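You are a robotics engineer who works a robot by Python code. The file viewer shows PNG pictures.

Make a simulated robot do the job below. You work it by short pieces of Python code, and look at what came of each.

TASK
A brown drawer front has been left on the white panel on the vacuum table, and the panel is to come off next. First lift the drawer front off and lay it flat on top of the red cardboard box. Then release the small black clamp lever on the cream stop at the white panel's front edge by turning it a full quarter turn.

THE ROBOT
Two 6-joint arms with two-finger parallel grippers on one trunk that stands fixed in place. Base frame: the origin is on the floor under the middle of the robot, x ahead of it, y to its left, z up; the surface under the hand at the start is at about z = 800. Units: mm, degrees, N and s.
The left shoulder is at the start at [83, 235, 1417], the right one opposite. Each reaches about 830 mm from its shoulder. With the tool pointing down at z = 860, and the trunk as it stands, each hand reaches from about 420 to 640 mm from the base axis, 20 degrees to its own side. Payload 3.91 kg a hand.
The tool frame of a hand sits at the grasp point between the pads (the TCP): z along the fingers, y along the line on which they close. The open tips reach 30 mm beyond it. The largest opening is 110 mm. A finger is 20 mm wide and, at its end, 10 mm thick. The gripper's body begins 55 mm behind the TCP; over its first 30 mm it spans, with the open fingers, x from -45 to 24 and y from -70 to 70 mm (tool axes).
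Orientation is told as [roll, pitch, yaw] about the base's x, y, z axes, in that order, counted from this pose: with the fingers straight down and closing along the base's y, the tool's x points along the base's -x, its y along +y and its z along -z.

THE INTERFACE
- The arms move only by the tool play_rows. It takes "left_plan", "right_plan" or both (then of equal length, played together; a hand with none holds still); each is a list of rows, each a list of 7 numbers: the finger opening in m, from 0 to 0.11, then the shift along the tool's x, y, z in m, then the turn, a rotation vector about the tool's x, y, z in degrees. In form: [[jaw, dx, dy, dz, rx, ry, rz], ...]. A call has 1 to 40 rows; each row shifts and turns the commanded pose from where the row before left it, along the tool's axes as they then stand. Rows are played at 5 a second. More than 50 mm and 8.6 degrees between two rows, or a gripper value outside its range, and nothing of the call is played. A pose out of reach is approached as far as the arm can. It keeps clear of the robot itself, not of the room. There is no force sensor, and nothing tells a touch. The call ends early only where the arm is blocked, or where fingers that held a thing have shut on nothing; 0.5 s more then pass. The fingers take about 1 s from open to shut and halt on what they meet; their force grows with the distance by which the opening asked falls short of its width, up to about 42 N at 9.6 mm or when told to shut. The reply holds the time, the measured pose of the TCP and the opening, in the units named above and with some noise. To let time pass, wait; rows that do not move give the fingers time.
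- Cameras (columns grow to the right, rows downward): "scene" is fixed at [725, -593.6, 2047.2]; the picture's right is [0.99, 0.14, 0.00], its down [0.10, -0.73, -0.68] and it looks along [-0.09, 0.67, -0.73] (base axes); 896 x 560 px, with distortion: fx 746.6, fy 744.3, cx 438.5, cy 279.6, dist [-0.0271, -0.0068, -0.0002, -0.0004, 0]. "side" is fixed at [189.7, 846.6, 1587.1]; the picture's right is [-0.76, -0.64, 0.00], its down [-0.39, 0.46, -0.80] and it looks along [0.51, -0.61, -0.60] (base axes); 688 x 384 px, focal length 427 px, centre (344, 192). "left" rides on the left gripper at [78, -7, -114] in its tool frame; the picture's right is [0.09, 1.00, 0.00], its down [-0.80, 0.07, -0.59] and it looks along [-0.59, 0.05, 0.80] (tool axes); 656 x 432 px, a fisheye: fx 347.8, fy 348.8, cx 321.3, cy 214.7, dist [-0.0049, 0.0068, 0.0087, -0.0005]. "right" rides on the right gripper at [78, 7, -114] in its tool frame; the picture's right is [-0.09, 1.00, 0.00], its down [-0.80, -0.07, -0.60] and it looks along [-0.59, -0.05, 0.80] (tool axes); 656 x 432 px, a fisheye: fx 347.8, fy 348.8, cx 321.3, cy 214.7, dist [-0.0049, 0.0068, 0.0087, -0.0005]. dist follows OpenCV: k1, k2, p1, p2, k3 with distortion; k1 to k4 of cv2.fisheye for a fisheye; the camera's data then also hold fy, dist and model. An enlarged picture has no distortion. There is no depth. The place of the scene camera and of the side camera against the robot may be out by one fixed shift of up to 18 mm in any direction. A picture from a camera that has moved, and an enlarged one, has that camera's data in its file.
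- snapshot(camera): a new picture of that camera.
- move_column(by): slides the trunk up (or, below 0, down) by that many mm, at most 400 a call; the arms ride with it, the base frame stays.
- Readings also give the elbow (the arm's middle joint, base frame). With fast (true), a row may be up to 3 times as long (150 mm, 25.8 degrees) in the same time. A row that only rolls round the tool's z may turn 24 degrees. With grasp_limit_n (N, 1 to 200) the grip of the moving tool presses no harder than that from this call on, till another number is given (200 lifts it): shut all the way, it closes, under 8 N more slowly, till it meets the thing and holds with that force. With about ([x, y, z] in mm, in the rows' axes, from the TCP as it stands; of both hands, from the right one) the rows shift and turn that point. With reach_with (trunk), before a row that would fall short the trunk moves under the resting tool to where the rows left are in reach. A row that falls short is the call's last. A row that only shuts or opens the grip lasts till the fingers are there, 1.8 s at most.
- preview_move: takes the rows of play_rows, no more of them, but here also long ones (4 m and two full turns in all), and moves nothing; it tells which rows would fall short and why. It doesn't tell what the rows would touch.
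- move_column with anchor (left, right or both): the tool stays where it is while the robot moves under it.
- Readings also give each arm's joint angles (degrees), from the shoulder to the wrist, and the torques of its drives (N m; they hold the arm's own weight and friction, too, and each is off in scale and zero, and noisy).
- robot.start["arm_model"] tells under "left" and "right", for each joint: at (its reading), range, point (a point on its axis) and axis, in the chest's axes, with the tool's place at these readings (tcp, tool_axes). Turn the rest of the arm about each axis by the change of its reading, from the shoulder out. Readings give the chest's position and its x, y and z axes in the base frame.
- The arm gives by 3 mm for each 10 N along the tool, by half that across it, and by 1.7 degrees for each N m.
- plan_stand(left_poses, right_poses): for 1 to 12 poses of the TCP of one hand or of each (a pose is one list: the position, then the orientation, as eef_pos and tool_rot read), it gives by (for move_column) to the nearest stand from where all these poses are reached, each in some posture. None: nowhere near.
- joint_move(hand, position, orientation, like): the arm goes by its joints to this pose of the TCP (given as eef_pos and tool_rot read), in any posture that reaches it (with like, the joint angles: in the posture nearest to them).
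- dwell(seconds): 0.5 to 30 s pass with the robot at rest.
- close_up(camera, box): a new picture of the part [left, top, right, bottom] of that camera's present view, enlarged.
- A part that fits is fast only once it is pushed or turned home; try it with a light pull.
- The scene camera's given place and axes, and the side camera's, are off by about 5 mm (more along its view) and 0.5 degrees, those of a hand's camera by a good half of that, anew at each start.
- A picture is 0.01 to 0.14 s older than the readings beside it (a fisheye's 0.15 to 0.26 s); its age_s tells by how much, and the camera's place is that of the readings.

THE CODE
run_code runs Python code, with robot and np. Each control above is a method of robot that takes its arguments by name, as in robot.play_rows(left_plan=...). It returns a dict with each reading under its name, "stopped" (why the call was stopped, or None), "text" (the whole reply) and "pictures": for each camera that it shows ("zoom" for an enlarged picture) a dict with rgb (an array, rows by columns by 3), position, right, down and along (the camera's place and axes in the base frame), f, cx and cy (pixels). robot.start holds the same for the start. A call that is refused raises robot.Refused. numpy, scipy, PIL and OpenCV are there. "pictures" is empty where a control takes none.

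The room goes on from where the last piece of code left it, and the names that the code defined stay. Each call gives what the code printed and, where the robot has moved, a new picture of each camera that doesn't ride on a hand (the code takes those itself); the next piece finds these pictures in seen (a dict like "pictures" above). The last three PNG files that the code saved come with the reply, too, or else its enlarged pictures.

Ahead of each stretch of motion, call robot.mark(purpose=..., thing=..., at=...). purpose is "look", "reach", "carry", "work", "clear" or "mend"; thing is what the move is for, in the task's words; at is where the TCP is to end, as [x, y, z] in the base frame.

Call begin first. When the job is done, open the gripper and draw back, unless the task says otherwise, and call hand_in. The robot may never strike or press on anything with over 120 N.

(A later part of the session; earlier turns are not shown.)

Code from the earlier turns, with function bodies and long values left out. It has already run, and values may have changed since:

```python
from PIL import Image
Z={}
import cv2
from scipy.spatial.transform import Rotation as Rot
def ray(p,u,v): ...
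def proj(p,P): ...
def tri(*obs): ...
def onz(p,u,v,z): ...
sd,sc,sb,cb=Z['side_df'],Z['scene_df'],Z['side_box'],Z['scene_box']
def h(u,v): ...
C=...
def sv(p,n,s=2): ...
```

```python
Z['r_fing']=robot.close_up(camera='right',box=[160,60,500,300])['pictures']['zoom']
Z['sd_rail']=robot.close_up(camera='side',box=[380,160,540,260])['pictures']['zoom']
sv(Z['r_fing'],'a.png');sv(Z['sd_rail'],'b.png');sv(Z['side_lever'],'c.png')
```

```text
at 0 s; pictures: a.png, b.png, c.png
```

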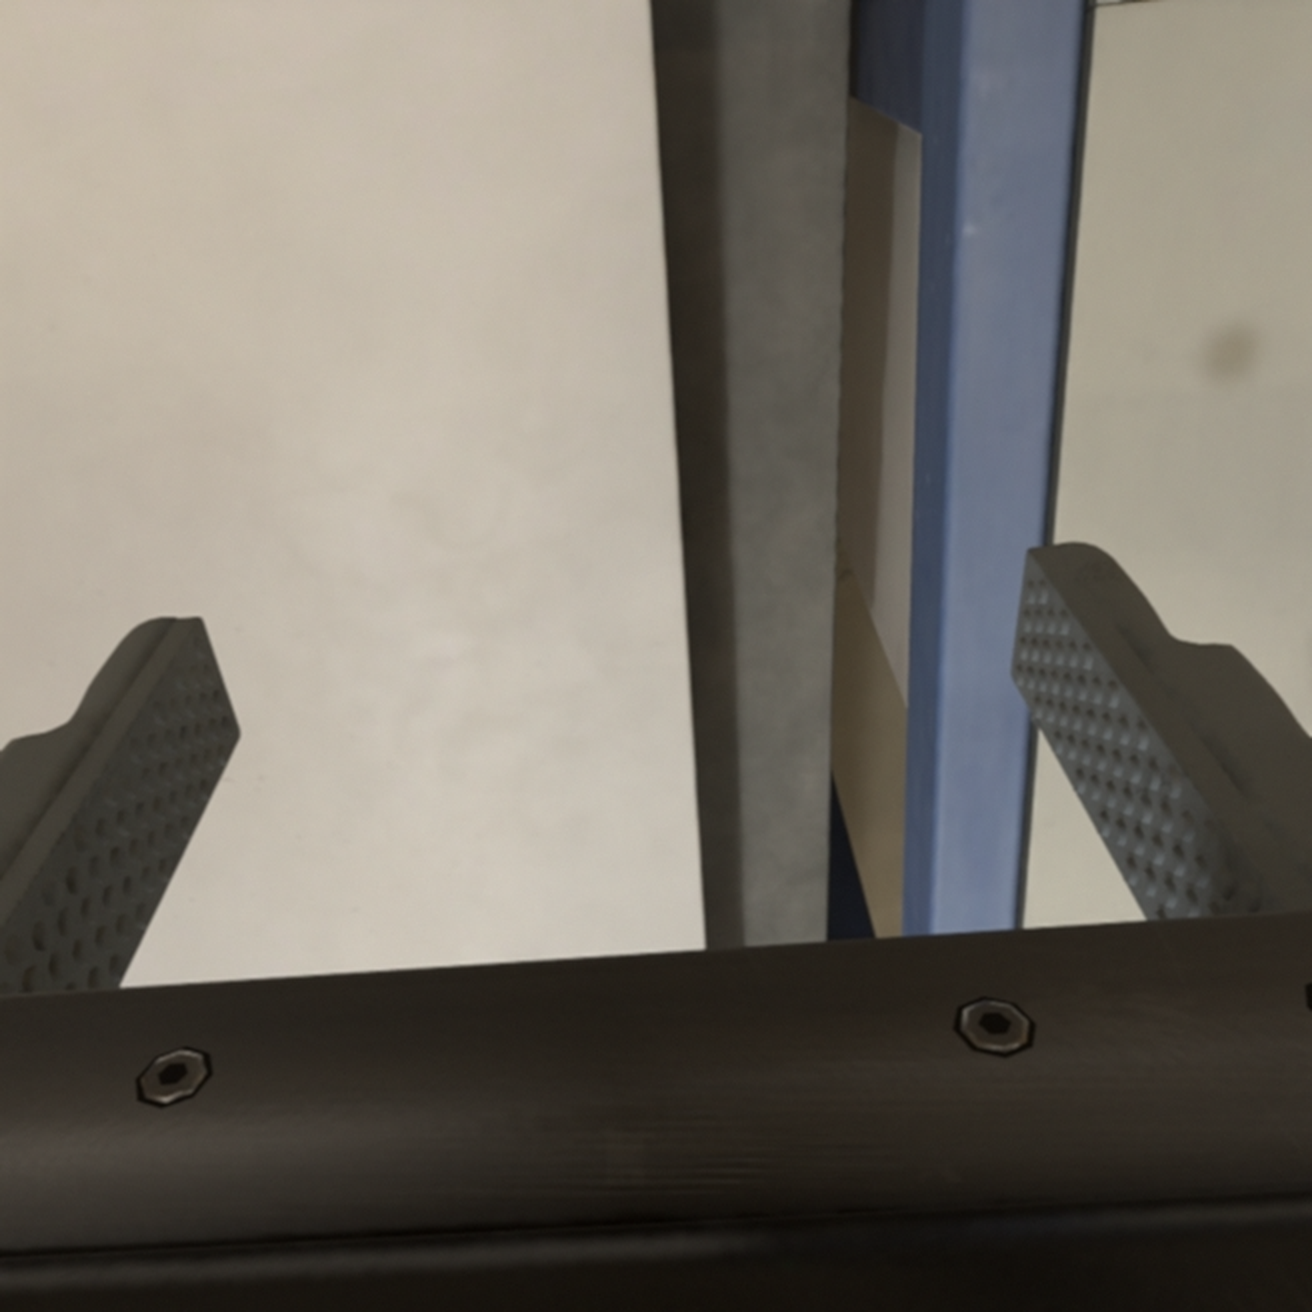

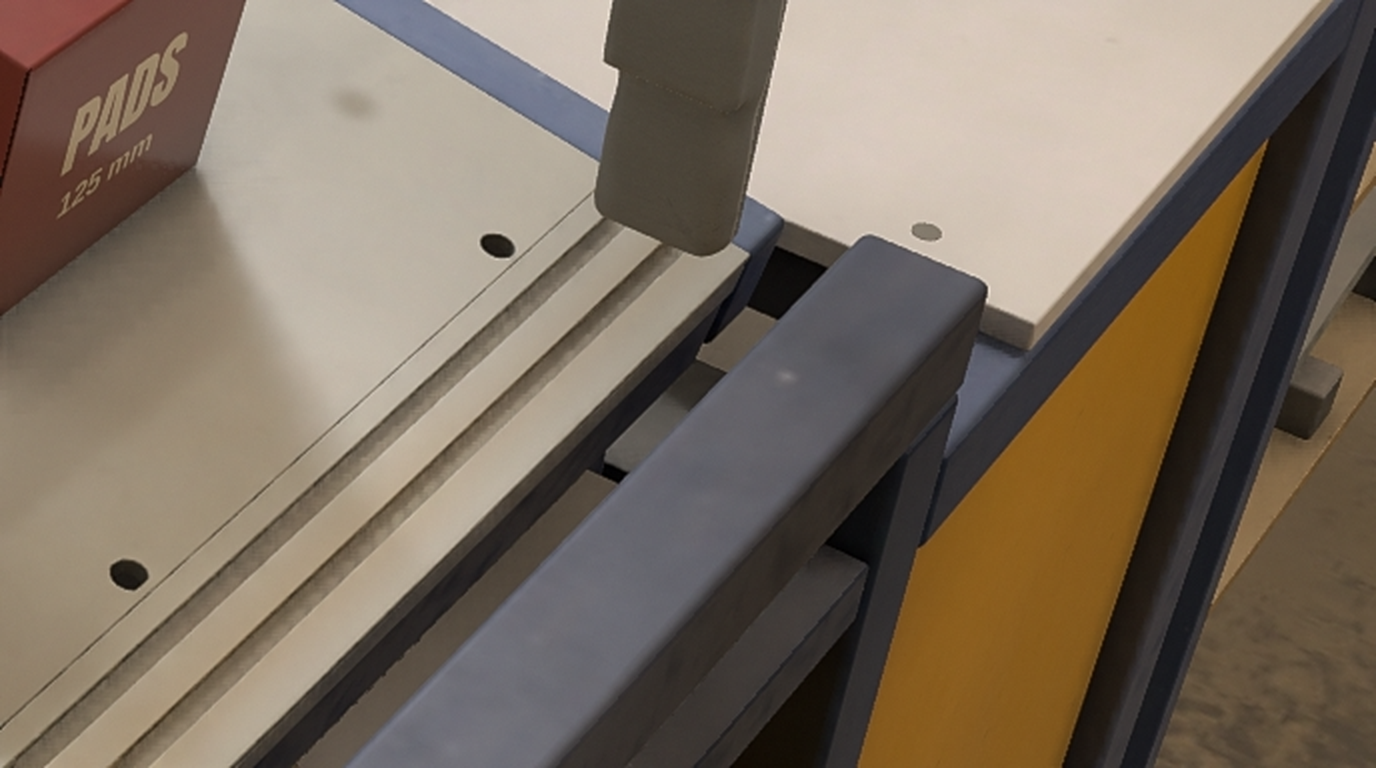

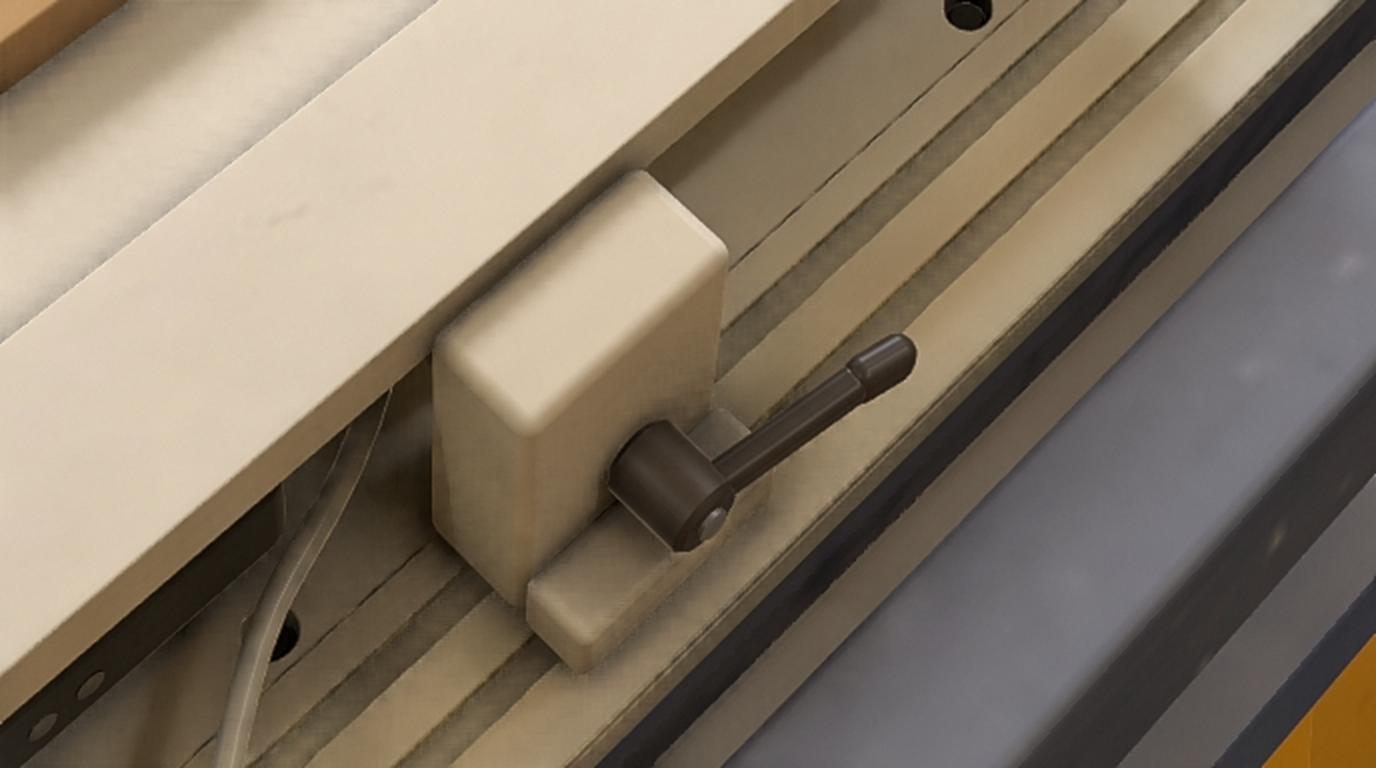

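```python
from scipy.optimize import least_squares
R0=np.diag([-1.,1,-1])
def rpy2R(r):return Rot.from_euler('xyz',r,degrees=True).as_matrix()@R0
def R2rpy(R):return Rot.from_matrix(R@R0.T).as_euler('xyz',degrees=True)
S=robot.start
pose={hd:(np.array(S[hd+'_eef_pos'],float),rpy2R(S[hd+'_tool_rot'])) for hd in('left','right')}
camof={'side_df':'side','side_box':'side','side_lever':'side','sd_lh':'side','sd_rail':'side','scene_df':'scene','scene_box':'scene','sc_lh':'scene','sc_lever':'scene','r_box':'right','r_fing':'right','l_pan':'left','l_hole':'left'}
inv={id(v):k for k,v in Z.items()}
OB={k:[(inv[id(o[0])],o[1],o[2]) for o in v] for k,v in C.items()}
def add(k,n,u,v,s=2):OB.setdefault(k,[]).append((n,(u+.5)/s-.5,(v+.5)/s-.5))
add('box_nr','r_box',737,828);add('box_fr','r_box',597,1192);add('box_fl','r_box',1143,1158);add('box_nr_bot','r_box',386,764)
add('box_fr_bot','r_box',325,1025);add('box_fr_bot','scene_box',499,517,1)
add('hole','r_box',1079,359)
add('hole0','r_box',289,440);add('hole0','l_hole',572,646);add('hole0','sd_rail',497,245);add('hole0','side_box',1139,407)
add('hole','sd_rail',129,574)
add('hole2','l_pan',540,541);add('hole2','side_df',896,657)
add('stain','r_box',172,719);add('stain','l_hole',559,817);add('stain','sd_rail',353,102)
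add('tcorner','r_box',78,184);add('tcorner','l_hole',345,466);add('tcorner','sd_rail',749,256)
add('screw','l_hole',72,343);add('screw','sd_rail',926,231)
add('railspot','l_hole',459,371);add('railspot','sd_rail',786,376)
add('railspot2','l_pan',745,95);add('railspot2','side_lever',1276,541)
add('railspot3','l_pan',557,184);add('railspot3','side_lever',1347,264)
add('railc_out','l_hole',148,262);add('railc_out','sd_rail',987,283)
add('railc_in','l_hole',212,393);add('railc_in','sd_rail',866,234)
add('panel_nr','l_pan',160,617);add('panel_nr_bot','l_pan',169,594);add('panel_in_nr','l_pan',345,799)
add('lev_screw','l_pan',1066,429);add('lev_screw','side_lever',712,523);add('lev_screw','sc_lever',815,640)
add('lev_tip','l_pan',894,410);add('lev_tip','side_lever',895,355);add('lev_tip','sc_lever',759,848)
add('lev_neck','l_pan',932,420);add('lev_neck','side_lever',860,380);add('lev_neck','sc_lever',776,795)
add('stop_tr','l_pan',999,562);add('stop_tr','side_lever',724,251);add('stop_tr','sc_lever',892,543)
add('stop_tl','side_lever',526,431);add('stop_tl','sc_lever',938,323)
add('foot_tr','l_pan',955,421);
OB.pop('foot_tr')
KN={}
def fin(hd,x,y):return pose[hd][0]+pose[hd][1]@np.array([x,y,30.])
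for k,n,u,v,hd,x,y in [('L++','sc_lh',1037,779,'left',10,55),('L-+','sc_lh',1106,785,'left',-10,55),('L--','sd_lh',627,565,'left',-10,-55),('L+-','sd_lh',680,581,'left',10,-55),
 ('L++','l_pan',1238,390,'left',10,55),('L-+','l_pan',1172,585,'left',-10,55),('L+-','l_hole',1141,514,'left',10,-55),('L--','l_hole',1164,680,'left',-10,-55),
 ('R++','r_fing',1029,549,'right',10,55),('R-+','r_fing',1011,675,'right',-10,55),('R+-','r_fing',201,617,'right',10,-55),('R--','r_fing',241,734,'right',-10,-55)]:
    add(k,n,u,v);KN[k]=fin(hd,x,y)
cams=['scene','side','left','right']
def corr(p,dp,dr):
    q=dict(p);R=Rot.from_rotvec(dr,degrees=True).as_matrix()
    q['position']=p['position']+dp
    for a in('right','down','along'):q[a]=R@p[a]
    return q
names=list(OB)
P0=np.array([KN[k] if k in KN else tri(*[(Z[n],u,v) for n,u,v in OB[k]])[0] for k in names])
def res(x,show=False):
    sh=x[:3];cp=x[3:27].reshape(4,6);P=x[27:].reshape(-1,3);r=list(sh/10)
    for i,c in enumerate(cams):
        r+=list(cp[i,:3]/(4 if i<2 else 2.2));r+=list(cp[i,3:]/(.4 if i<2 else .25))
    cc={n:corr(Z[n],cp[cams.index(c),:3]+(sh if c in('scene','side') else 0),cp[cams.index(c),3:]) for n,c in camof.items()}
    for k,p in zip(names,P):
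        if k in KN:r+=list((p-KN[k])/.6)
        for n,u,v in OB[k]:
            q=cc[n];d=p-q['position'];z=d@q['along']
            e=np.array([q['f']*(d@q['right'])/z+q['cx']-u,q['f']*(d@q['down'])/z+q['cy']-v])
            r+=list(e/max(1,q['f']/z*.5))
            if show and np.abs(e).max()>1.8:print('  ',k,n,e.round(1))
    return np.array(r)
sol=least_squares(res,np.r_[np.zeros(27),P0.ravel()],loss='soft_l1')
x=sol.x;res(x,True)
print(x[:3].round(1));print(x[3:27].reshape(4,6).round(2))
W=dict(zip(names,x[27:].reshape(-1,3)))
for k in names:print(k,W[k].round(1))
CP={c:(x[3+6*i:6+6*i]+(x[:3] if i<2 else 0),x[6+6*i:9+6*i]) for i,c in enumerate(cams)}
cov=np.linalg.inv(sol.jac.T@sol.jac);print(np.sqrt(np.diag(cov))[27:30])
```

```text
box_nr scene_box [0.1 2.1]
   stop_tr l_pan [1.9 0.1]
[-10.7   1.5  -4.7]
[[-1.38  4.15 -1.05  0.13  0.06  0.05]
 [ 0.13 -3.53  0.34  0.11  0.08  0.12]
 [ 1.37 -0.34  1.63  0.38 -0.13 -0.16]
 [ 3.59  0.99 -5.16 -0.07  0.16 -0.11]]
df_near_right [ 669.   254.  1003.5]
df_far_right [ 865.6  253.7 1039.6]
df_far_left [ 868.3  654.  1030.6]
df_near_left [671.3 653.6 994.9]
df_in_nr [ 713.   298.4 1011.3]
df_in_fr [ 821.6  298.3 1031. ]
df_in_fl [ 824.2  608.5 1024.1]
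df_in_nl [ 715.2  608.8 1004.3]
df_nr_bot [671.  254.1 985.4]
panel_nr [571.9 307.9 963.4]
panel_nr_bot [574.6 307.6 946.6]
panel_fr [ 965.8  308.6 1036.2]
panel_in_nr [625.7 362.7 974. ]
panel_in_fr [ 911.4  363.2 1026.8]
box_nl [ 668.9  155.  1012.1]
box_fl [ 765.7  155.3 1030.3]
box_fr [ 766.4   16.4 1029.8]
box_nr [ 668.8   16.2 1011.4]
box_nr_bot [691.1  15.8 890.6]
hole [594.1 191.3 871.1]
box_fr_bot [789.2  16.7 906.8]
hole0 [593.8 -35.  871.4]
hole2 [594.5 418.8 869.7]
stain [671.3 -58.8 885.5]
tcorner [ 527.9 -105.   858. ]
screw [ 511.  -244.7  797.5]
railspot [483.1 -41.4 865.4]
railspot2 [451.6 469.6 837.4]
railspot3 [474.2 413.9 864.3]
railc_out [ 451.9 -134.4  866.3]
railc_in [ 498.9 -135.8  864.8]
lev_screw [526.  574.6 896.3]
lev_tip [523.7 519.6 897.8]
lev_neck [524.7 530.7 900.1]
stop_tr [544.1 547.9 948.2]
stop_tl [543.8 605.5 948.6]
L++ [ 326.5  449.7 1285.8]
L-+ [ 345.9  449.7 1285.6]
L-- [ 345.3  339.2 1285.2]
L+- [ 325.9  339.2 1285.6]
R++ [ 631.3 -178.4 1087.5]
R-+ [ 650.8 -178.4 1087.2]
R+- [ 631.3 -288.7 1087.7]
R-- [ 650.8 -288.8 1087.4]
[1.19167218 1.35802969 1.67457055]
at 0 s; pictures: none, as the robot has not moved
```

```python
AM=S['arm_model']
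def unit(a):a=np.array(a,float);return a/np.linalg.norm(a)
def fk(hd,q,chest,cax=None):
    m=AM[hd];R=np.eye(3);t=np.zeros(3);pts=[]
    for i in range(7):
        a=np.array(m['axis'][i]);p=np.array(m['point'][i])
        pts.append(R@p+t)
        if np.linalg.norm(a)<.5:continue
        Ri=Rot.from_rotvec(unit(a)*np.radians(q[i]-m['at'][i])).as_matrix()
        t=R@(p-Ri@p)+t;R=R@Ri
    Cx=np.array(S['chest axes']).T if cax is None else cax
    return chest+Cx@(R@np.array(m['tcp'])+t),Cx@R@np.array(m['tool_axes']).T,[chest+Cx@p for p in pts]
idx=[0,1,3,4,5,6]
def ik(hd,P,R,q0,chest):
    rg=np.array(AM[hd]['range'])[idx]
    def f(y):
        q=np.zeros(7);q[idx]=y;p,r,_=fk(hd,q,chest)
        return np.r_[p-P,Rot.from_matrix(r@R.T).as_rotvec()*200]
    s=least_squares(f,np.clip(np.array(q0)[idx],rg[:,0]+.01,rg[:,1]-.01),bounds=(rg[:,0],rg[:,1]))
    q=np.zeros(7);q[idx]=s.x;return q,np.linalg.norm(s.fun)
ch0=np.array(S['chest position'])
print(fk('right',S['right_joint angles'],ch0)[0],fk('left',S['left_joint angles'],ch0)[0])
du=unit(W['df_far_right']-W['df_near_right']+W['df_far_left']-W['df_near_left'])
dv=unit(W['df_near_left']-W['df_near_right']+W['df_far_left']-W['df_far_right'])
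dn=unit(np.cross(du,dv));du=np.cross(dv,dn)
tu=unit([np.cos(np.radians(10.45)),0,np.sin(np.radians(10.45))]);tv=np.array([0,1.,0]);tn=np.cross(tu,tv)
print(du,dv,dn)
def gR(u,v,n,phi):
    s,c=np.sin(np.radians(phi)),np.cos(np.radians(phi))
    return np.stack([-c*u+s*v,n,s*u+c*v],1)
phi=30
Rg=gR(du,dv,dn,phi)
Pg=W['df_near_right']+10*du+20*dv-9*dn
Ppre=Pg-75*unit(np.sin(np.radians(58))*du+np.cos(np.radians(58))*dv)
print(Pg,Ppre,R2rpy(Rg))
def slerp(Ra,Rb,s):return Rot.from_rotvec(Rot.from_matrix(Rb@Ra.T).as_rotvec()*s).as_matrix()@Ra
boxc=np.mean([W[k] for k in('box_nl','box_fl','box_fr','box_nr')],0)
Ppl=boxc+(8-100+10)*tu+(-3-200+20)*tv+9*tn;Rpl=gR(tu,tv,tn,phi)
for dz in (0,-290):
    q=np.array(S['right_joint angles'])
    print('dz',dz)
    for s in np.linspace(0,1,11):
        P=pose['right'][0]*(1-s)+Ppre*s
        q,e=ik('right',P,slerp(pose['right'][1],Rg,s),q,ch0+[0,0,dz]);pts=fk('right',q,ch0+[0,0,dz])[2]
        print(round(s,1),P.round(),q.round(),round(e,1),pts[3].round(),pts[5].round())
    if dz:
        Rup=Rg@Rot.from_rotvec([-7,0,0],degrees=True).as_matrix()
        for P,R in [(Pg,Rg),(Pg+70*tn,Rup)]+[((Pg+70*tn)*(1-s)+s*(Ppl+40*tn),Rup) for s in(.25,.5,.75,1)]+[(Ppl,Rpl)]:
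            q,e=ik('right',P,R,q,ch0+[0,0,dz]);pts=fk('right',q,ch0+[0,0,dz])[2]
            print(P.round(),q.round(),round(e,1),pts[3].round(),pts[5].round())
print(robot.plan_stand(right_poses=[list(Pg)+list(R2rpy(Rg)),list(Ppl)+list(R2rpy(Rpl))])['text'])
```

```text
[ 635.70694126 -235.15398811 1119.47762045] [ 329.59485055  392.9404504  1318.02198469]
[ 0.98377725 -0.00213237  0.17938164] [ 0.00617717  0.99973904 -0.02199301] [-0.17928793  0.02274429  0.9835337 ]
[680.60872783 273.7951668  996.01394153] [617.79144104 234.1972199  985.47871101] [ 94.10833084  -9.57541004 -30.58427238]
dz 0
0.0 [ 641. -234. 1117.] [  49.   11.    0.   65.   13. -113.    8.] 0.0 [ 369. -266. 1211.] [ 641. -233. 1307.]
0.1 [ 639. -187. 1104.] [  46.    8.    0.   69.   20. -109.   13.] 0.0 [ 357. -254. 1194.] [ 628. -216. 1292.]
0.2 [ 636. -140. 1091.] [  43.    5.    0.   71.   25. -102.   18.] 0.0 [ 342. -239. 1178.] [ 614. -197. 1271.]
0.3 [ 634.  -93. 1078.] [ 40.   2.   0.  72.  29. -94.  20.] 0.0 [ 326. -222. 1162.] [ 600. -176. 1245.]
0.4 [ 632.  -46. 1065.] [ 37.  -2.   0.  72.  32. -85.  20.] 0.0 [ 308. -202. 1148.] [ 587. -153. 1215.]
0.5 [ 629.    0. 1051.] [ 34.  -6.   0.  69.  36. -75.  18.] 0.0 [ 291. -181. 1139.] [ 573. -127. 1181.]
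0.6 [ 627.   47. 1038.] [ 32. -10.   0.  64.  42. -64.  13.] 0.0 [ 277. -160. 1134.] [ 561.  -97. 1143.]
0.7 [ 625.   94. 1025.] [ 32. -13.   0.  56.  52. -52.   3.] 0.0 [ 271. -139. 1136.] [ 549.  -62. 1102.]
0.8 [ 622.  141. 1012.] [ 35. -16.   0.  41.  73. -42. -17.] 0.0 [ 280. -121. 1149.] [ 539.  -23. 1060.]
0.9 [620. 187. 999.] [ 49. -18.   0.   7. 118. -41. -60.] 7.0 [ 329.  -95. 1205.] [ 525.   20. 1023.]
1.0 [618. 234. 985.] [ 47. -22.   0.   7. 129. -40. -70.] 43.2 [ 311.  -74. 1200.] [ 493.   58. 1015.]
dz -290
0.0 [ 641. -234. 1117.] [ 104.   18.    0.    2.   14. -115.   -0.] 54.8 [ 431. -228. 1252.] [ 715. -234. 1314.]
0.1 [ 639. -187. 1104.] [ 103.   16.    0.    2.   23. -114.    6.] 66.3 [ 433. -216. 1246.] [ 718. -211. 1302.]
0.2 [ 636. -140. 1091.] [ 102.   14.    0.    2.   32. -110.   10.] 78.6 [ 435. -203. 1236.] [ 721. -187. 1284.]
0.3 [ 634.  -93. 1078.] [ 101.   11.    0.    2.   40. -105.   13.] 90.6 [ 436. -188. 1224.] [ 723. -161. 1263.]
0.4 [ 632.  -46. 1065.] [ 99.   8.   0.   2.  48. -99.  15.] 101.8 [ 437. -174. 1210.] [ 724. -134. 1236.]
0.5 [ 629.    0. 1051.] [ 97.   5.   0.   2.  55. -92.  14.] 111.3 [ 437. -158. 1192.] [ 722. -106. 1204.]
0.6 [ 627.   47. 1038.] [ 94.   1.   0.   2.  64. -83.  12.] 118.2 [ 435. -143. 1169.] [ 719.  -77. 1163.]
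0.7 [ 625.   94. 1025.] [ 90.  -2.   0.   2.  74. -74.   5.] 121.1 [ 432. -126. 1141.] [ 710.  -47. 1112.]
0.8 [ 622.  141. 1012.] [ 85.  -7.   0.   2.  89. -64.  -8.] 117.4 [ 423. -108. 1104.] [ 691.  -12. 1047.]
0.9 [620. 187. 999.] [ 79. -13.   0.   2. 109. -55. -28.] 103.8 [ 404.  -82. 1065.] [655.  35. 976.]
1.0 [618. 234. 985.] [ 74. -21.   0.   2. 131. -49. -51.] 77.9 [ 378.  -51. 1034.] [604.  92. 922.]
[681. 274. 996.] [ 80. -22.   0.   2. 130. -34. -46.] 20.8 [ 378.  -38. 1063.] [608. 116. 972.]
[ 668.  274. 1065.] [ 85. -21.   0.   2. 137. -40. -48.] 34.5 [ 381.  -34. 1085.] [ 615.  123. 1012.]
[ 658.  181. 1062.] [ 81. -13.   0.   2. 131. -57. -43.] 77.4 [ 407.  -83. 1071.] [660.  33. 988.]
[ 648.   88. 1060.] [ 77.  -4.   0.   2. 127. -72. -38.] 107.4 [ 425. -138. 1063.] [692. -67. 973.]
[ 638.   -4. 1057.] [ 75.   6.   0.   2. 124. -86. -34.] 125.5 [ 435. -197. 1059.] [ 710. -174.  967.]
[ 628.  -97. 1054.] [ 73.  15.   0.   2. 123. -96. -30.] 132.2 [ 436. -257. 1058.] [ 710. -285.  966.]
[ 635.  -97. 1015.] [ 70.  15.   0.   2. 118. -93. -30.] 125.8 [ 432. -260. 1044.] [ 703. -289.  942.]
by: -500.0
at 0 s; pictures: scene, side
```

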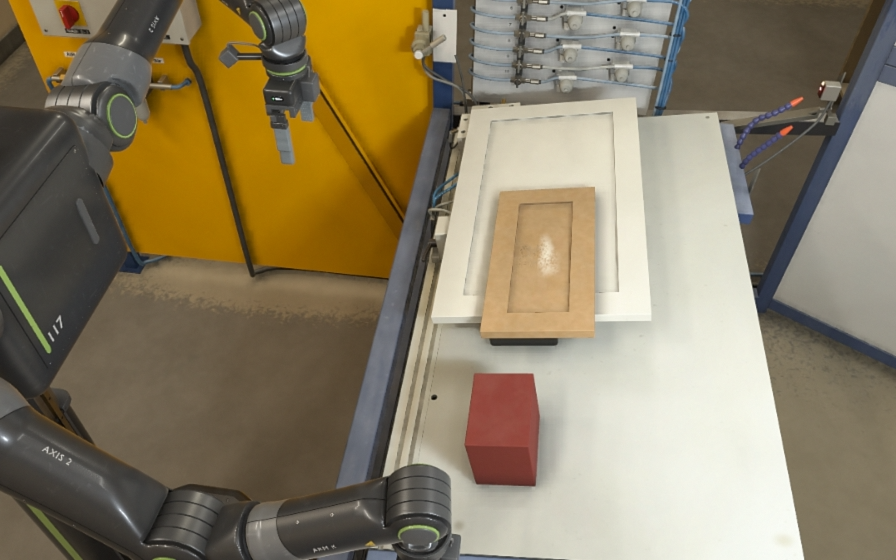

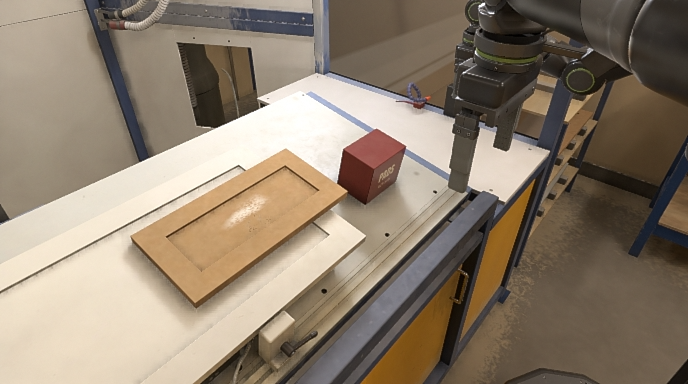

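```python
ch0=np.array(S['chest position'])+[5.9,1.5,-2.2]
rng=np.random.default_rng(0)
def allik(hd,P,R,chest,n=14):
    rg=np.array(AM[hd]['range']);out=[];best=None
    for i in range(n):
        q0=rng.uniform(rg[:,0],rg[:,1]);q0[3]=70;q0[0]=rng.uniform(0,90);q0[1]=rng.uniform(0,60) if i%3 else rng.uniform(90,140)
        q,e=ik(hd,P,R,q0,chest)
        if best is None or e<best[1]:best=(q,e)
        if e<.5 and not any(np.abs(q-o).max()<2 for o,_ in out):out.append((q,e))
    return out or [best]
for hd in('right','left'):
  for dz in ((-250,-300,-350,-400,-450,-500) if hd=='right' else(-100,-200,-300)):
    for nm,P in(('pre',Ppre),('g',Pg)):
      for q,e in allik(hd,P,Rg,ch0+[0,0,dz],8):
        pts=fk(hd,q,ch0+[0,0,dz])[2]
        print(hd,dz,nm,q.round(1),round(e,1),pts[3].round(),pts[5].round())
```

```text
right -250 pre [ 43.8 -23.    0.   56.4  73.8 -44.   -1.4] 37.1 [304. -72. 936.] [568.  46. 965.]
right -250 g [ 62.  -23.    0.   28.6  98.1 -30.  -21.8] 9.6 [ 356.  -53. 1012.] [598. 104. 981.]
right -300 pre [ 46.7 -23.    0.   62.7  65.4 -46.3  11.4] 40.1 [314. -69. 897.] [572.  44. 971.]
right -300 g [ 62.3 -23.    0.   38.3  80.8 -30.6  -1.8] 12.3 [356. -53. 964.] [602. 102. 982.]
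right -350 pre [ 50.6 -23.    0.   67.7  57.8 -48.5  23.2] 39.4 [326. -66. 863.] [571.  44. 976.]
right -350 g [ 64.4 -23.    0.   44.9  67.6 -31.9  14.5] 11.4 [361. -50. 923.] [600. 103. 984.]
right -400 pre [ 55.1 -23.    0.   71.6  50.9 -50.5  34.1] 35.2 [339. -61. 832.] [565.  46. 980.]
right -400 g [ 67.5 -23.    0.   49.6  56.9 -33.3  28.5] 7.0 [366. -46. 888.] [595. 105. 984.]
right -450 pre [ 60.2 -23.    0.   74.3  44.5 -52.   44.1] 27.6 [352. -55. 804.] [555.  52. 982.]
right -450 g [ 71.5 -22.9   0.   52.8  48.  -34.6  40.6] 0.0 [372. -42. 857.] [586. 110. 983.]
right -450 g [  71.5  -22.9    0.    52.8 -132.1   34.6 -139.4] 0.0 [372. -42. 857.] [586. 110. 983.]
right -500 pre [ 65.5 -23.    0.   76.   38.4 -53.   53.3] 16.8 [363. -49. 778.] [542.  59. 980.]
right -500 g [  77.7  -21.1    0.    52.  -134.4   36.2 -132. ] 0.0 [385. -43. 838.] [586. 110. 983.]
right -500 g [ 77.7 -21.    0.   52.   45.7 -36.2  48. ] 0.0 [385. -43. 839.] [586. 110. 983.]
left -100 pre [  25.9  -14.4    0.    59.4 -107.3  -73.9   15.9] 0.0 [ 245.  140. 1016.] [523.  70. 972.]
left -100 pre [  25.9  -14.4    0.    59.4   72.7   73.9 -164.1] 0.0 [ 245.  140. 1016.] [523.  70. 972.]
left -100 g [  37.6   -6.8    0.    44.5   80.4   74.2 -159.6] 0.0 [ 311.  175. 1049.] [586. 109. 983.]
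left -200 pre [  26.2  -17.     0.    78.4 -103.5  -69.8   -3.9] 0.0 [243. 125. 920.] [523.  70. 972.]
left -200 g [ 36.5  -7.6   0.   66.1 -94.2 -71.8  -1.1] 0.0 [305. 171. 945.] [586. 109. 983.]
left -300 pre [ 32.2 -17.9   0.   90.  -97.9 -69.9 -22. ] 0.0 [269. 115. 839.] [523.  70. 972.]
left -300 pre [ 32.1 -17.9   0.   90.   82.1  69.9 158. ] 0.0 [269. 115. 839.] [523.  70. 972.]
left -300 g [ 41.5  -7.    0.   78.  -87.8 -73.1 -18.4] 0.0 [328. 170. 864.] [586. 109. 983.]
left -300 g [ 41.5  -7.    0.   78.   92.2  73.1 161.6] 0.0 [328. 170. 864.] [586. 109. 982.]
at 0 s; pictures: none, as the robot has not moved
```

```python
def rv(a,deg):return Rot.from_rotvec(unit(a)*np.radians(deg)).as_matrix()
def ik(hd,P,R,q0,chest):
    q=np.array(q0,float)
    def f(q):
        p,r,_=fk(hd,q,chest);return np.r_[p-P,Rot.from_matrix(r@R.T).as_rotvec()*200]
    for it in range(60):
        e=f(q)
        if np.linalg.norm(e)<.05:break
        J=np.stack([(f(q+np.eye(7)[i]*.01)-e)/.01 for i in idx],1)
        d=-np.linalg.solve(J.T@J+.01*np.eye(6),J.T@e);d*=min(1,8/np.abs(d).max());q[idx]+=d
    return q,np.linalg.norm(f(q))
def follow(path,q,dz,hd='left',step=1):
    rg=np.array(AM[hd]['range'])
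    for i,(P,R) in enumerate([p[:2] for p in path]):
        q,e=ik(hd,P,R,q,ch0+[0,0,dz]);pts=fk(hd,q,ch0+[0,0,dz])[2]
        m=np.minimum(q-rg[:,0],rg[:,1]-q)[idx].min()
        if i%step==0 or i==len(path)-1 or m<3:print(i,P.round(),q[idx].round(),'e%.1f m%.0f'%(e,m),'el',pts[3].round(),'wr',pts[5].round())
    return q
com0=np.mean([W[k] for k in('df_near_right','df_far_right','df_far_left','df_near_left')],0)-9*dn
c_t=Rg.T@(com0-Pg);print('com in tool',c_t)
com1=boxc+8*tu+9*tn
dz=-130
P0_,R0_=pose['left'];P0_=P0_+[0,0,dz]
q=follow([(P0_*(1-s)+Ppre*s,slerp(R0_,Rg,s)) for s in np.linspace(0,1,11)]+[(Pg,Rg)],S['left_joint angles'],dz)
print('carry')
path=[]
for s in np.linspace(0,1,9):
    R=rv(tn,-90*s)@Rpl;c=com0*(1-s)+com1*s+60*tn
    path.append((c-R@c_t,R@rv([1,0,0],-6)))
R=rv(tn,-90)@Rpl;path.append((com1-R@c_t,R));path.append((com1-R@c_t-70*R[:,2],R))
q=follow(path,q,dz)
```

```text
com in tool [1.21257344e+01 1.25451658e-01 2.00898247e+02]
0 [ 336.  394. 1186.] [  13.  101.  131.  -73.   93. -137.] e0.0 m13 el [ 114.  580. 1357.] wr [ 336.  394. 1376.]
1 [ 364.  378. 1166.] [  31.   65.  134.  -92.  132. -126.] e0.0 m-17 el [ 225.  543. 1180.] wr [ 354.  348. 1353.]
2 [ 392.  362. 1146.] [  34.   43.  135. -123.  154. -142.] e0.0 m-39 el [ 285.  458. 1094.] wr [ 370.  304. 1325.]
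3 [ 421.  346. 1126.] [  33.   24.  134. -189.  156. -196.] e0.0 m-41 el [ 301.  359. 1032.] wr [ 387.  262. 1293.]
4 [ 449.  330. 1106.] [  30.    7.  130. -222.  137. -219.] e0.0 m-58 el [284. 268. 995.] wr [ 403.  223. 1256.]
5 [ 477.  314. 1086.] [  25.   -5.  124. -236.  116. -221.] e0.0 m-72 el [253. 198. 977.] wr [ 421.  186. 1214.]
6 [ 505.  298. 1066.] [  22.  -13.  116. -245.   98. -217.] e0.0 m-81 el [225. 152. 973.] wr [ 439.  154. 1170.]
7 [ 533.  282. 1046.] [  19.  -17.  107. -254.   84. -209.] e0.0 m-90 el [208. 129. 974.] wr [ 458.  126. 1123.]
8 [ 561.  266. 1026.] [  19.  -18.   96. -264.   75. -197.] e0.0 m-100 el [205. 123. 975.] wr [ 478.  102. 1073.]
9 [ 590.  250. 1005.] [  21.  -17.   82. -275.   71. -184.] e0.0 m-111 el [216. 127. 978.] wr [ 500.   84. 1023.]
10 [618. 234. 985.] [  25.  -15.   66. -286.   72. -170.] e0.0 m-122 el [241. 135. 986.] wr [523.  70. 972.]
11 [681. 274. 996.] [  36.   -7.   53. -278.   73. -167.] e0.0 m-114 el [ 305.  174. 1014.] wr [586. 109. 983.]
carry
0 [ 671.  274. 1051.] [  35.   -8.   61. -284.   73. -172.] e0.0 m-120 el [ 298.  172. 1009.] wr [ 582.  110. 1014.]
1 [ 632.  249. 1048.] [  22.  -13.   78. -290.   57. -176.] e0.0 m-126 el [228. 151. 975.] wr [ 513.  107. 1005.]
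2 [ 598.  230. 1045.] [  11.  -17.   91. -295.   40. -174.] e0.0 m-131 el [167. 134. 960.] wr [454. 115. 999.]
3 [ 570.  216. 1044.] [   3.  -18.  100. -301.   24. -169.] e0.0 m-137 el [119. 127. 954.] wr [407. 132. 994.]
4 [ 548.  206. 1044.] [  -4.  -17.  106. -312.   10. -155.] e0.0 m-148 el [ 86. 135. 950.] wr [372. 157. 991.]
5 [ 534.  198. 1045.] [  -7.  -13.  110. -407.    4.  -54.] e0.0 m-243 el [ 67. 160. 944.] wr [352. 186. 992.]
6 [ 527.  192. 1048.] [  -7.   -7.  112. -449.   12.   -6.] e0.0 m-285 el [ 62. 197. 938.] wr [346. 216. 994.]
7 [ 528.  185. 1052.] [  -5.    0.  112. -449.   20.    2.] e0.0 m-285 el [ 72. 240. 935.] wr [ 355.  245. 1000.]
8 [ 536.  176. 1057.] [  -1.    7.  109. -445.   28.    5.] e0.0 m-281 el [ 97. 277. 937.] wr [ 378.  270. 1008.]
9 [547. 176. 998.] [  -1.    6.  102. -444.   29.   -1.] e0.0 m-280 el [ 96. 273. 937.] wr [385. 271. 969.]
10 [487. 211. 987.] [ -11.   11.  107. -431.   30.   -8.] e0.0 m-267 el [ 35. 305. 945.] wr [325. 306. 958.]
at 0 s; pictures: none, as the robot has not moved
```

```python
dz=-250
q=follow([(Ppre,Rg),(Pg,Rg)],[28,-17,0,84,-100,-70,-10],dz)
qpre=ik('left',Ppre,Rg,q,ch0+[0,0,dz])[0]
q0=np.array(S['left_joint angles'])
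print('joint path')
for s in np.linspace(0,1,11):
    p,r,pts=fk('left',q0*(1-s)+qpre*s,ch0+[0,0,dz]);print(p.round(),r[:,2].round(2),pts[5].round())
print('carry')
path=[]
for s in np.linspace(0,1,9):
    R=rv(tn,-90*(1-(1-s)**1.3))@Rpl;c=com0*(1-s)+com1*s+50*tn
    path.append((c-R@c_t,R@rv([1,0,0],-6)))
R=rv(tn,-90)@Rpl;path.append((com1-R@c_t,R));path.append((com1-R@c_t-70*R[:,2],R))
qrel=follow(path,q,dz);Prel,Rrel=path[-1]
ax=W['lev_screw'].copy()
def levR(beta,gam,cam):
    be,ga=np.radians([beta,gam])
    b=-tu*np.cos(be)+np.sin(be)*(tn*np.cos(ga)-tv*np.sin(ga));z=-b
    y=unit(np.cross(z,tv))*cam
    return np.stack([np.cross(y,z),y,z],1)
G=np.array([524.5,528,899.])
for cam in(1,-1):
    print('lever cam',cam)
    Rl=levR(40,35,cam);Pl=G-18*Rl[:,2]
    path=[(Prel*(1-s)+s*(Pl-50*Rl[:,2]),slerp(Rrel,Rl,s)) for s in np.linspace(0,1,9)]
    path+=[(ax+rv(tu,-a)@(Pl-ax),rv(tu,-a)@Rl) for a in np.linspace(0,96,9)]
    follow(path,qrel,dz,step=2)
```

```text
0 [618. 234. 985.] [  29.  -18.   85. -101.  -69.  -13.] e0.0 m5 el [253. 119. 878.] wr [523.  70. 972.]
1 [681. 274. 996.] [ 38.  -8.  73. -91. -72. -10.] e0.0 m15 el [314. 170. 902.] wr [586. 109. 983.]
joint path
[ 335.  394. 1066.] [ 0.  0. -1.] [ 335.  394. 1256.]
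[ 408.  350. 1061.] [ 0.27 -0.35 -0.9 ] [ 356.  416. 1231.]
[ 474.  317. 1080.] [ 0.5  -0.6  -0.62] [ 379.  430. 1199.]
[ 531.  303. 1112.] [ 0.67 -0.69 -0.26] [ 404.  434. 1161.]
[ 577.  307. 1140.] [ 0.78 -0.62  0.11] [ 430.  425. 1119.]
[ 612.  324. 1154.] [ 0.82 -0.41  0.41] [ 457.  402. 1076.]
[ 636.  342. 1146.] [ 0.81 -0.11  0.58] [ 482.  362. 1036.]
[ 650.  349. 1117.] [0.77 0.22 0.6 ] [ 504.  307. 1002.]
[ 652.  336. 1074.] [0.7  0.51 0.5 ] [520. 238. 979.]
[ 642.  297. 1026.] [0.61 0.73 0.31] [527. 158. 968.]
[618. 234. 985.] [0.5  0.86 0.07] [523.  70. 972.]
carry
0 [ 673.  274. 1041.] [ 39.  -8.  76. -97. -71. -12.] e0.0 m15 el [317. 169. 905.] wr [ 584.  110. 1004.]
1 [ 626.  255. 1036.] [ 25. -13.  97. -95. -51. -21.] e0.0 m10 el [241. 147. 862.] wr [500. 120. 993.]
2 [ 588.  245. 1033.] [ 14. -16. 111. -81. -33. -34.] e0.0 m7 el [181. 138. 842.] wr [434. 145. 985.]
3 [ 561.  239. 1032.] [  6. -13. 120. -51. -23. -58.] e0.0 m10 el [141. 156. 829.] wr [388. 178. 980.]
4 [ 543.  235. 1033.] [  2.  -6. 125. -16. -21. -82.] e0.0 m17 el [120. 200. 818.] wr [362. 213. 979.]
5 [ 534.  229. 1035.] [  1.   3. 127.  10. -22. -96.] e0.0 m17 el [114. 254. 816.] wr [353. 245. 982.]
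6 [ 532.  219. 1039.] [   2.   10.  127.   31.  -23. -108.] e0.0 m17 el [119. 298. 822.] wr [357. 268. 986.]
7 [ 535.  202. 1043.] [   4.   14.  125.   49.  -26. -120.] e0.0 m19 el [133. 319. 828.] wr [369. 279. 992.]
8 [ 538.  176. 1048.] [   7.   12.  124.   57.  -31. -127.] e0.0 m20 el [148. 307. 827.] wr [380. 270. 998.]
9 [547. 176. 998.] [   5.   10.  120.   58.  -33. -133.] e0.0 m24 el [135. 298. 823.] wr [385. 271. 969.]
10 [487. 211. 987.] [  -6.   19.  127.   68.  -27. -135.] e0.0 m17 el [ 66. 350. 834.] wr [325. 306. 958.]
lever cam 1
0 [487. 211. 987.] [  -6.   19.  127.   68.  -27. -135.] e0.0 m17 el [ 66. 350. 834.] wr [325. 306. 958.]
2 [482. 284. 972.] [-11.  31. 130.  30. -23. -90.] e0.0 m14 el [ 39. 416. 867.] wr [301. 340. 968.]
4 [477. 357. 956.] [-14.  42. 130.   2. -30. -54.] e0.0 m14 el [ 25. 472. 912.] wr [289. 371. 980.]
6 [472. 430. 940.] [-16.  52. 128.  -5. -42. -37.] e0.0 m16 el [ 25. 513. 958.] wr [291. 400. 990.]
8 [467. 503. 925.] [-15.  60. 123.  -2. -53. -31.] e0.0 m21 el [ 35. 539. 993.] wr [306. 433. 997.]
10 [507. 525. 916.] [-10.  63. 113.  14. -43. -32.] e0.0 m31 el [  62.  548. 1005.] wr [ 344.  477. 1001.]
12 [504. 539. 934.] [-16.  77. 106.  47. -21. -29.] e0.0 m38 el [  57.  579. 1091.] wr [ 339.  541. 1028.]
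14 [502. 559. 945.] [-16.  80.  92. 137. -21. -98.] e0.0 m27 el [  60.  582. 1106.] wr [ 339.  610. 1028.]
16 [502. 581. 947.] [  -8.   73.   74.  154.  -46. -102.] e0.0 m10 el [  79.  572. 1062.] wr [344. 674. 999.]
17 [502. 593. 944.] [ -2.  69.  64. 156. -59. -98.] e0.0 m8 el [  99.  563. 1037.] wr [348. 699. 976.]
lever cam -1
0 [487. 211. 987.] [  -6.   19.  127.   68.  -27. -135.] e0.0 m17 el [ 66. 350. 834.] wr [325. 306. 958.]
2 [482. 284. 972.] [  -6.   49.  127.   66.  -32. -148.] e0.0 m17 el [ 73. 502. 936.] wr [ 329.  389. 1014.]
4 [477. 357. 956.] [  -7.   66.  127.   54.  -41. -162.] e0.0 m10 el [  75.  557. 1023.] wr [ 328.  419. 1057.]
5 [474. 393. 948.] [  -8.   69.  128.   44.  -48. -172.] e0.0 m0 el [  73.  564. 1038.] wr [ 325.  420. 1062.]
6 [472. 430. 940.] [ -10.   68.  128.   31.  -55. -184.] e0.0 m-12 el [  67.  561. 1032.] wr [ 320.  420. 1054.]
7 [469. 466. 933.] [ -12.   64.  127.   15.  -57. -198.] e0.0 m-26 el [  54.  552. 1014.] wr [ 313.  422. 1031.]
8 [467. 503. 925.] [ -15.   60.  123.   -2.  -53. -211.] e0.0 m-39 el [ 35. 539. 994.] wr [306. 433. 997.]
9 [509. 521. 906.] [  -8.   54.  113.    1.  -49. -221.] e0.0 m-49 el [ 66. 519. 958.] wr [348. 451. 978.]
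10 [507. 525. 916.] [ -10.   63.  113.   14.  -43. -212.] e0.0 m-40 el [  62.  548. 1005.] wr [ 344.  477. 1001.]
11 [505. 531. 926.] [ -13.   71.  110.   27.  -32. -206.] e0.0 m-34 el [  59.  568. 1053.] wr [ 341.  508. 1018.]
12 [504. 539. 934.] [ -16.   78.  105.   47.  -21. -209.] e0.0 m-37 el [  57.  579. 1091.] wr [ 339.  541. 1028.]
13 [503. 548. 941.] [ -17.   81.   99.   94.  -14. -244.] e0.0 m-72 el [  58.  582. 1109.] wr [ 338.  576. 1031.]
14 [502. 559. 945.] [ -16.   80.   92.  137.  -21. -278.] e0.0 m-106 el [  60.  582. 1106.] wr [ 339.  611. 1028.]
15 [502. 570. 947.] [ -12.   77.   84.  150.  -33. -284.] e0.0 m-112 el [  67.  579. 1088.] wr [ 341.  644. 1017.]
16 [502. 581. 947.] [  -8.   73.   74.  154.  -46. -282.] e0.0 m-110 el [  79.  572. 1062.] wr [344. 674. 999.]
17 [502. 593. 944.] [  -2.   68.   64.  156.  -59. -278.] e0.0 m-106 el [  99.  563. 1036.] wr [348. 699. 976.]
at 0 s; pictures: none, as the robot has not moved
```

```python
dz=-90
P0_,R0_=pose['left'];P0_=P0_+[0,0,dz]
qpre=ik('left',Ppre,Rg,[26,-14,0,59,72,74,-164],ch0+[0,0,dz])[0]
print('joint path')
for s in np.linspace(0,1,11):
    p,r,pts=fk('left',q0*(1-s)+qpre*s,ch0+[0,0,dz]);print(p.round(),r[:,2].round(2),R2rpy(r).round(),pts[5].round())
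q=follow([(Ppre,Rg),(Pg,Rg)],qpre,dz)
print('carry')
path=[]
for s in np.linspace(0,1,9):
    R=rv(tn,-90*(1-(1-s)**1.3))@Rpl;c=com0*(1-s)+com1*s+50*tn
    path.append((c-R@c_t,R@rv([1,0,0],-6)))
R=rv(tn,-90)@Rpl;path.append((com1-R@c_t,R));path.append((com1-R@c_t-70*R[:,2],R))
qrel=follow(path,q,dz);Prel,Rrel=path[-1]
for cam,be,ga in((1,40,35),(1,50,35),(-1,50,35)):
    print('lever cam',cam,be,ga)
    Rl=levR(be,ga,cam);Pl=G-18*Rl[:,2]
    path=[(Prel*(1-s)+s*(Pl-50*Rl[:,2]),slerp(Rrel,Rl,s)) for s in np.linspace(0,1,9)]
    path+=[(ax+rv(tu,-a)@(Pl-ax),rv(tu,-a)@Rl) for a in np.linspace(0,96,9)]
    follow(path,qrel,dz,step=2)
```

```text
joint path
[ 335.  394. 1226.] [ 0.  0. -1.] [ 0. -0. -0.] [ 335.  394. 1416.]
[ 347.  348. 1222.] [-0.09 -0.42 -0.9 ] [-25.   6.   0.] [ 363.  428. 1394.]
[ 362.  309. 1242.] [-0.15 -0.77 -0.62] [-51.  10.  -3.] [ 392.  456. 1359.]
[ 383.  291. 1275.] [-0.2  -0.96 -0.19] [-79.  12.  -9.] [ 421.  474. 1311.]
[ 410.  298. 1307.] [-0.22 -0.94  0.27] [-106.   11.  -16.] [ 451.  476. 1254.]
[ 444.  325. 1321.] [-0.19 -0.7   0.68] [-134.    7.  -22.] [ 480.  459. 1191.]
[ 484.  360. 1306.] [-0.11 -0.32  0.94] [-160.    2.  -26.] [ 506.  420. 1127.]
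[ 529.  384. 1257.] [0.02 0.13 0.99] [173.  -3. -28.] [ 526.  359. 1068.]
[ 572.  378. 1177.] [0.18 0.53 0.83] [147.  -6. -29.] [ 538.  278. 1019.]
[ 606.  330. 1080.] [0.36 0.79 0.5 ] [120.  -9. -29.] [538. 180. 986.]
[618. 234. 985.] [0.5  0.86 0.07] [ 94. -10. -31.] [523.  70. 972.]
0 [618. 234. 985.] [  26.  -14.   57.   72.   75. -162.] e0.0 m9 el [ 247.  142. 1027.] wr [523.  70. 972.]
1 [681. 274. 996.] [  38.   -7.   41.   80.   75. -157.] e0.0 m15 el [ 314.  175. 1061.] wr [586. 109. 983.]
carry
0 [ 673.  274. 1041.] [  36.   -7.   49.   74.   76. -162.] e0.0 m10 el [ 304.  175. 1054.] wr [ 583.  110. 1004.]
1 [ 626.  255. 1036.] [  19.  -11.   73.   65.   56. -165.] e0.0 m7 el [ 212.  164. 1006.] wr [499. 120. 993.]
2 [ 588.  245. 1033.] [   7.  -12.   87.   57.   37. -159.] e0.0 m11 el [144. 162. 988.] wr [434. 145. 985.]
3 [ 561.  239. 1032.] [  -1.  -10.   95.   45.   22. -145.] e0.0 m13 el [ 98. 176. 980.] wr [388. 178. 980.]
4 [ 543.  235. 1033.] [  -6.   -6.  100.   14.   13. -109.] e0.0 m17 el [ 72. 203. 977.] wr [362. 213. 979.]
5 [ 534.  229. 1035.] [ -7.  -0. 102. -30.  13. -60.] e0.0 m23 el [ 62. 236. 975.] wr [353. 244. 981.]
6 [ 532.  219. 1039.] [ -6.   4. 102. -52.  19. -33.] e0.0 m27 el [ 66. 263. 976.] wr [357. 268. 986.]
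7 [ 535.  202. 1043.] [ -4.   7. 101. -61.  26. -21.] e0.0 m30 el [ 79. 278. 977.] wr [369. 279. 992.]
8 [ 538.  176. 1048.] [ -2.   5. 101. -69.  31. -15.] e0.0 m28 el [ 90. 270. 976.] wr [380. 270. 998.]
9 [547. 176. 998.] [ -2.   5.  94. -71.  31. -16.] e0.0 m28 el [ 94. 268. 976.] wr [385. 271. 969.]
10 [487. 211. 987.] [-11.  10.  99. -61.  33. -22.] e0.0 m33 el [ 36. 297. 983.] wr [325. 306. 958.]
lever cam 1 40 35
0 [487. 211. 987.] [-11.  10.  99. -61.  33. -22.] e0.0 m33 el [ 36. 297. 983.] wr [325. 306. 958.]
2 [482. 284. 972.] [-15.  16. 103. -64.  17. -13.] e0.0 m39 el [ 11. 334. 996.] wr [300. 340. 968.]
4 [477. 357. 956.] [ -17.   23.  105. -125.    5.   54.] e0.0 m39 el [   0.  370. 1012.] wr [289. 371. 979.]
5 [474. 393. 948.] [ -17.   26.  104. -184.    9.  116.] e0.0 m-20 el [  -0.  387. 1020.] wr [288. 385. 985.]
6 [472. 430. 940.] [ -17.   29.  104. -197.   16.  132.] e0.0 m-33 el [   3.  404. 1027.] wr [291. 400. 990.]
7 [469. 466. 933.] [ -16.   32.  102. -200.   23.  138.] e0.0 m-36 el [   9.  419. 1035.] wr [297. 416. 994.]
8 [467. 503. 925.] [ -14.   34.  100. -200.   30.  140.] e0.0 m-36 el [  18.  432. 1041.] wr [305. 433. 997.]
9 [509. 521. 906.] [  -7.   33.   89. -199.   25.  138.] e0.0 m-35 el [  63.  429. 1032.] wr [348. 451. 978.]
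10 [507. 525. 916.] [  -8.   39.   90. -176.   23.  132.] e0.0 m-12 el [  59.  456. 1053.] wr [ 344.  477. 1000.]
12 [504. 539. 934.] [  -9.   49.   86. -115.   19.  102.] e0.0 m49 el [  59.  501. 1096.] wr [ 339.  541. 1028.]
14 [502. 559. 945.] [ -5.  53.  72. -57.  33.  67.] e0.0 m61 el [  78.  518. 1116.] wr [ 339.  610. 1028.]
16 [502. 581. 947.] [  5.  52.  48. -40.  60.  64.] e0.0 m46 el [ 130.  512. 1112.] wr [ 344.  673. 1000.]
17 [502. 593. 944.] [ 16.  50.  24. -39.  79.  63.] e0.0 m22 el [ 189.  500. 1117.] wr [348. 699. 976.]
lever cam 1 50 35
0 [487. 211. 987.] [-11.  10.  99. -61.  33. -22.] e0.0 m33 el [ 36. 297. 983.] wr [325. 306. 958.]
2 [484. 283. 974.] [-15.  16. 105. -80.  16.   2.] e0.0 m39 el [ 11. 333. 996.] wr [301. 336. 978.]
4 [480. 354. 960.] [ -16.   22.  108. -162.   13.   89.] e0.0 m2 el [   4.  369. 1010.] wr [295. 361. 999.]
5 [479. 390. 953.] [ -16.   25.  109. -181.   21.  111.] e0.0 m-17 el [   8.  386. 1017.] wr [ 298.  373. 1009.]
6 [477. 426. 947.] [ -15.   28.  108. -188.   30.  120.] e0.0 m-24 el [  15.  402. 1024.] wr [ 305.  386. 1017.]
7 [475. 462. 940.] [ -13.   31.  107. -190.   38.  125.] e0.0 m-26 el [  27.  417. 1030.] wr [ 317.  399. 1023.]
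8 [474. 498. 933.] [ -10.   34.  104. -191.   47.  127.] e0.0 m-27 el [  42.  430. 1036.] wr [ 332.  415. 1028.]
9 [511. 520. 908.] [  -4.   33.   92. -190.   40.  126.] e0.0 m-26 el [  80.  427. 1030.] wr [ 369.  437. 1003.]
10 [509. 524. 919.] [  -5.   39.   94. -170.   39.  124.] e0.0 m-6 el [  75.  460. 1055.] wr [ 365.  467. 1028.]
12 [506. 539. 937.] [  -6.   51.   88. -123.   33.  108.] e0.0 m41 el [  74.  510. 1106.] wr [ 359.  541. 1058.]
14 [504. 560. 947.] [ -2.  56.  71. -71.  42.  77.] e0.0 m64 el [  95.  527. 1128.] wr [ 360.  621. 1055.]
16 [504. 583. 949.] [ 11.  53.  41. -51.  70.  65.] e0.0 m39 el [ 161.  515. 1125.] wr [ 366.  693. 1021.]
17 [504. 594. 946.] [ 27.  51.   9. -53.  91.  58.] e10.0 m7 el [ 240.  498. 1145.] wr [368. 713. 997.]
lever cam -1 50 35
0 [487. 211. 987.] [-11.  10.  99. -61.  33. -22.] e0.0 m33 el [ 36. 297. 983.] wr [325. 306. 958.]
2 [484. 283. 974.] [ -9.  30. 104. -91.  38. -15.] e0.0 m40 el [  49.  410. 1022.] wr [ 339.  395. 1023.]
4 [480. 354. 960.] [  -8.   40.  109. -122.   49.  -17.] e0.0 m35 el [  61.  462. 1057.] wr [ 348.  423. 1079.]
6 [477. 426. 947.] [  -8.   39.  111. -154.   57.  -34.] e0.0 m10 el [  61.  458. 1054.] wr [ 346.  414. 1084.]
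7 [475. 462. 940.] [  -9.   36.  109. -172.   55.  -45.] e0.0 m-8 el [  52.  444. 1044.] wr [ 340.  410. 1063.]
8 [474. 498. 933.] [ -10.   34.  104. -191.   47.  -53.] e0.0 m-27 el [  42.  431. 1036.] wr [ 332.  415. 1028.]
9 [511. 520. 908.] [  -4.   33.   92. -190.   40.  -54.] e0.0 m-26 el [  80.  427. 1031.] wr [ 369.  437. 1003.]
10 [509. 524. 919.] [  -5.   40.   94. -170.   39.  -56.] e0.0 m-6 el [  75.  460. 1055.] wr [ 365.  467. 1028.]
12 [506. 539. 937.] [  -6.   51.   88. -123.   33.  -72.] e0.0 m41 el [  74.  510. 1106.] wr [ 359.  541. 1058.]
14 [504. 560. 947.] [  -2.   56.   71.  -71.   42. -103.] e0.0 m64 el [  95.  527. 1128.] wr [ 360.  621. 1055.]
16 [504. 583. 949.] [  11.   53.   40.  -51.   71. -116.] e0.0 m38 el [ 161.  515. 1125.] wr [ 366.  693. 1021.]
17 [504. 594. 946.] [  27.   51.    8.  -53.   91. -122.] e10.0 m6 el [ 240.  498. 1145.] wr [368. 713. 997.]
at 0 s; pictures: none, as the robot has not moved
```

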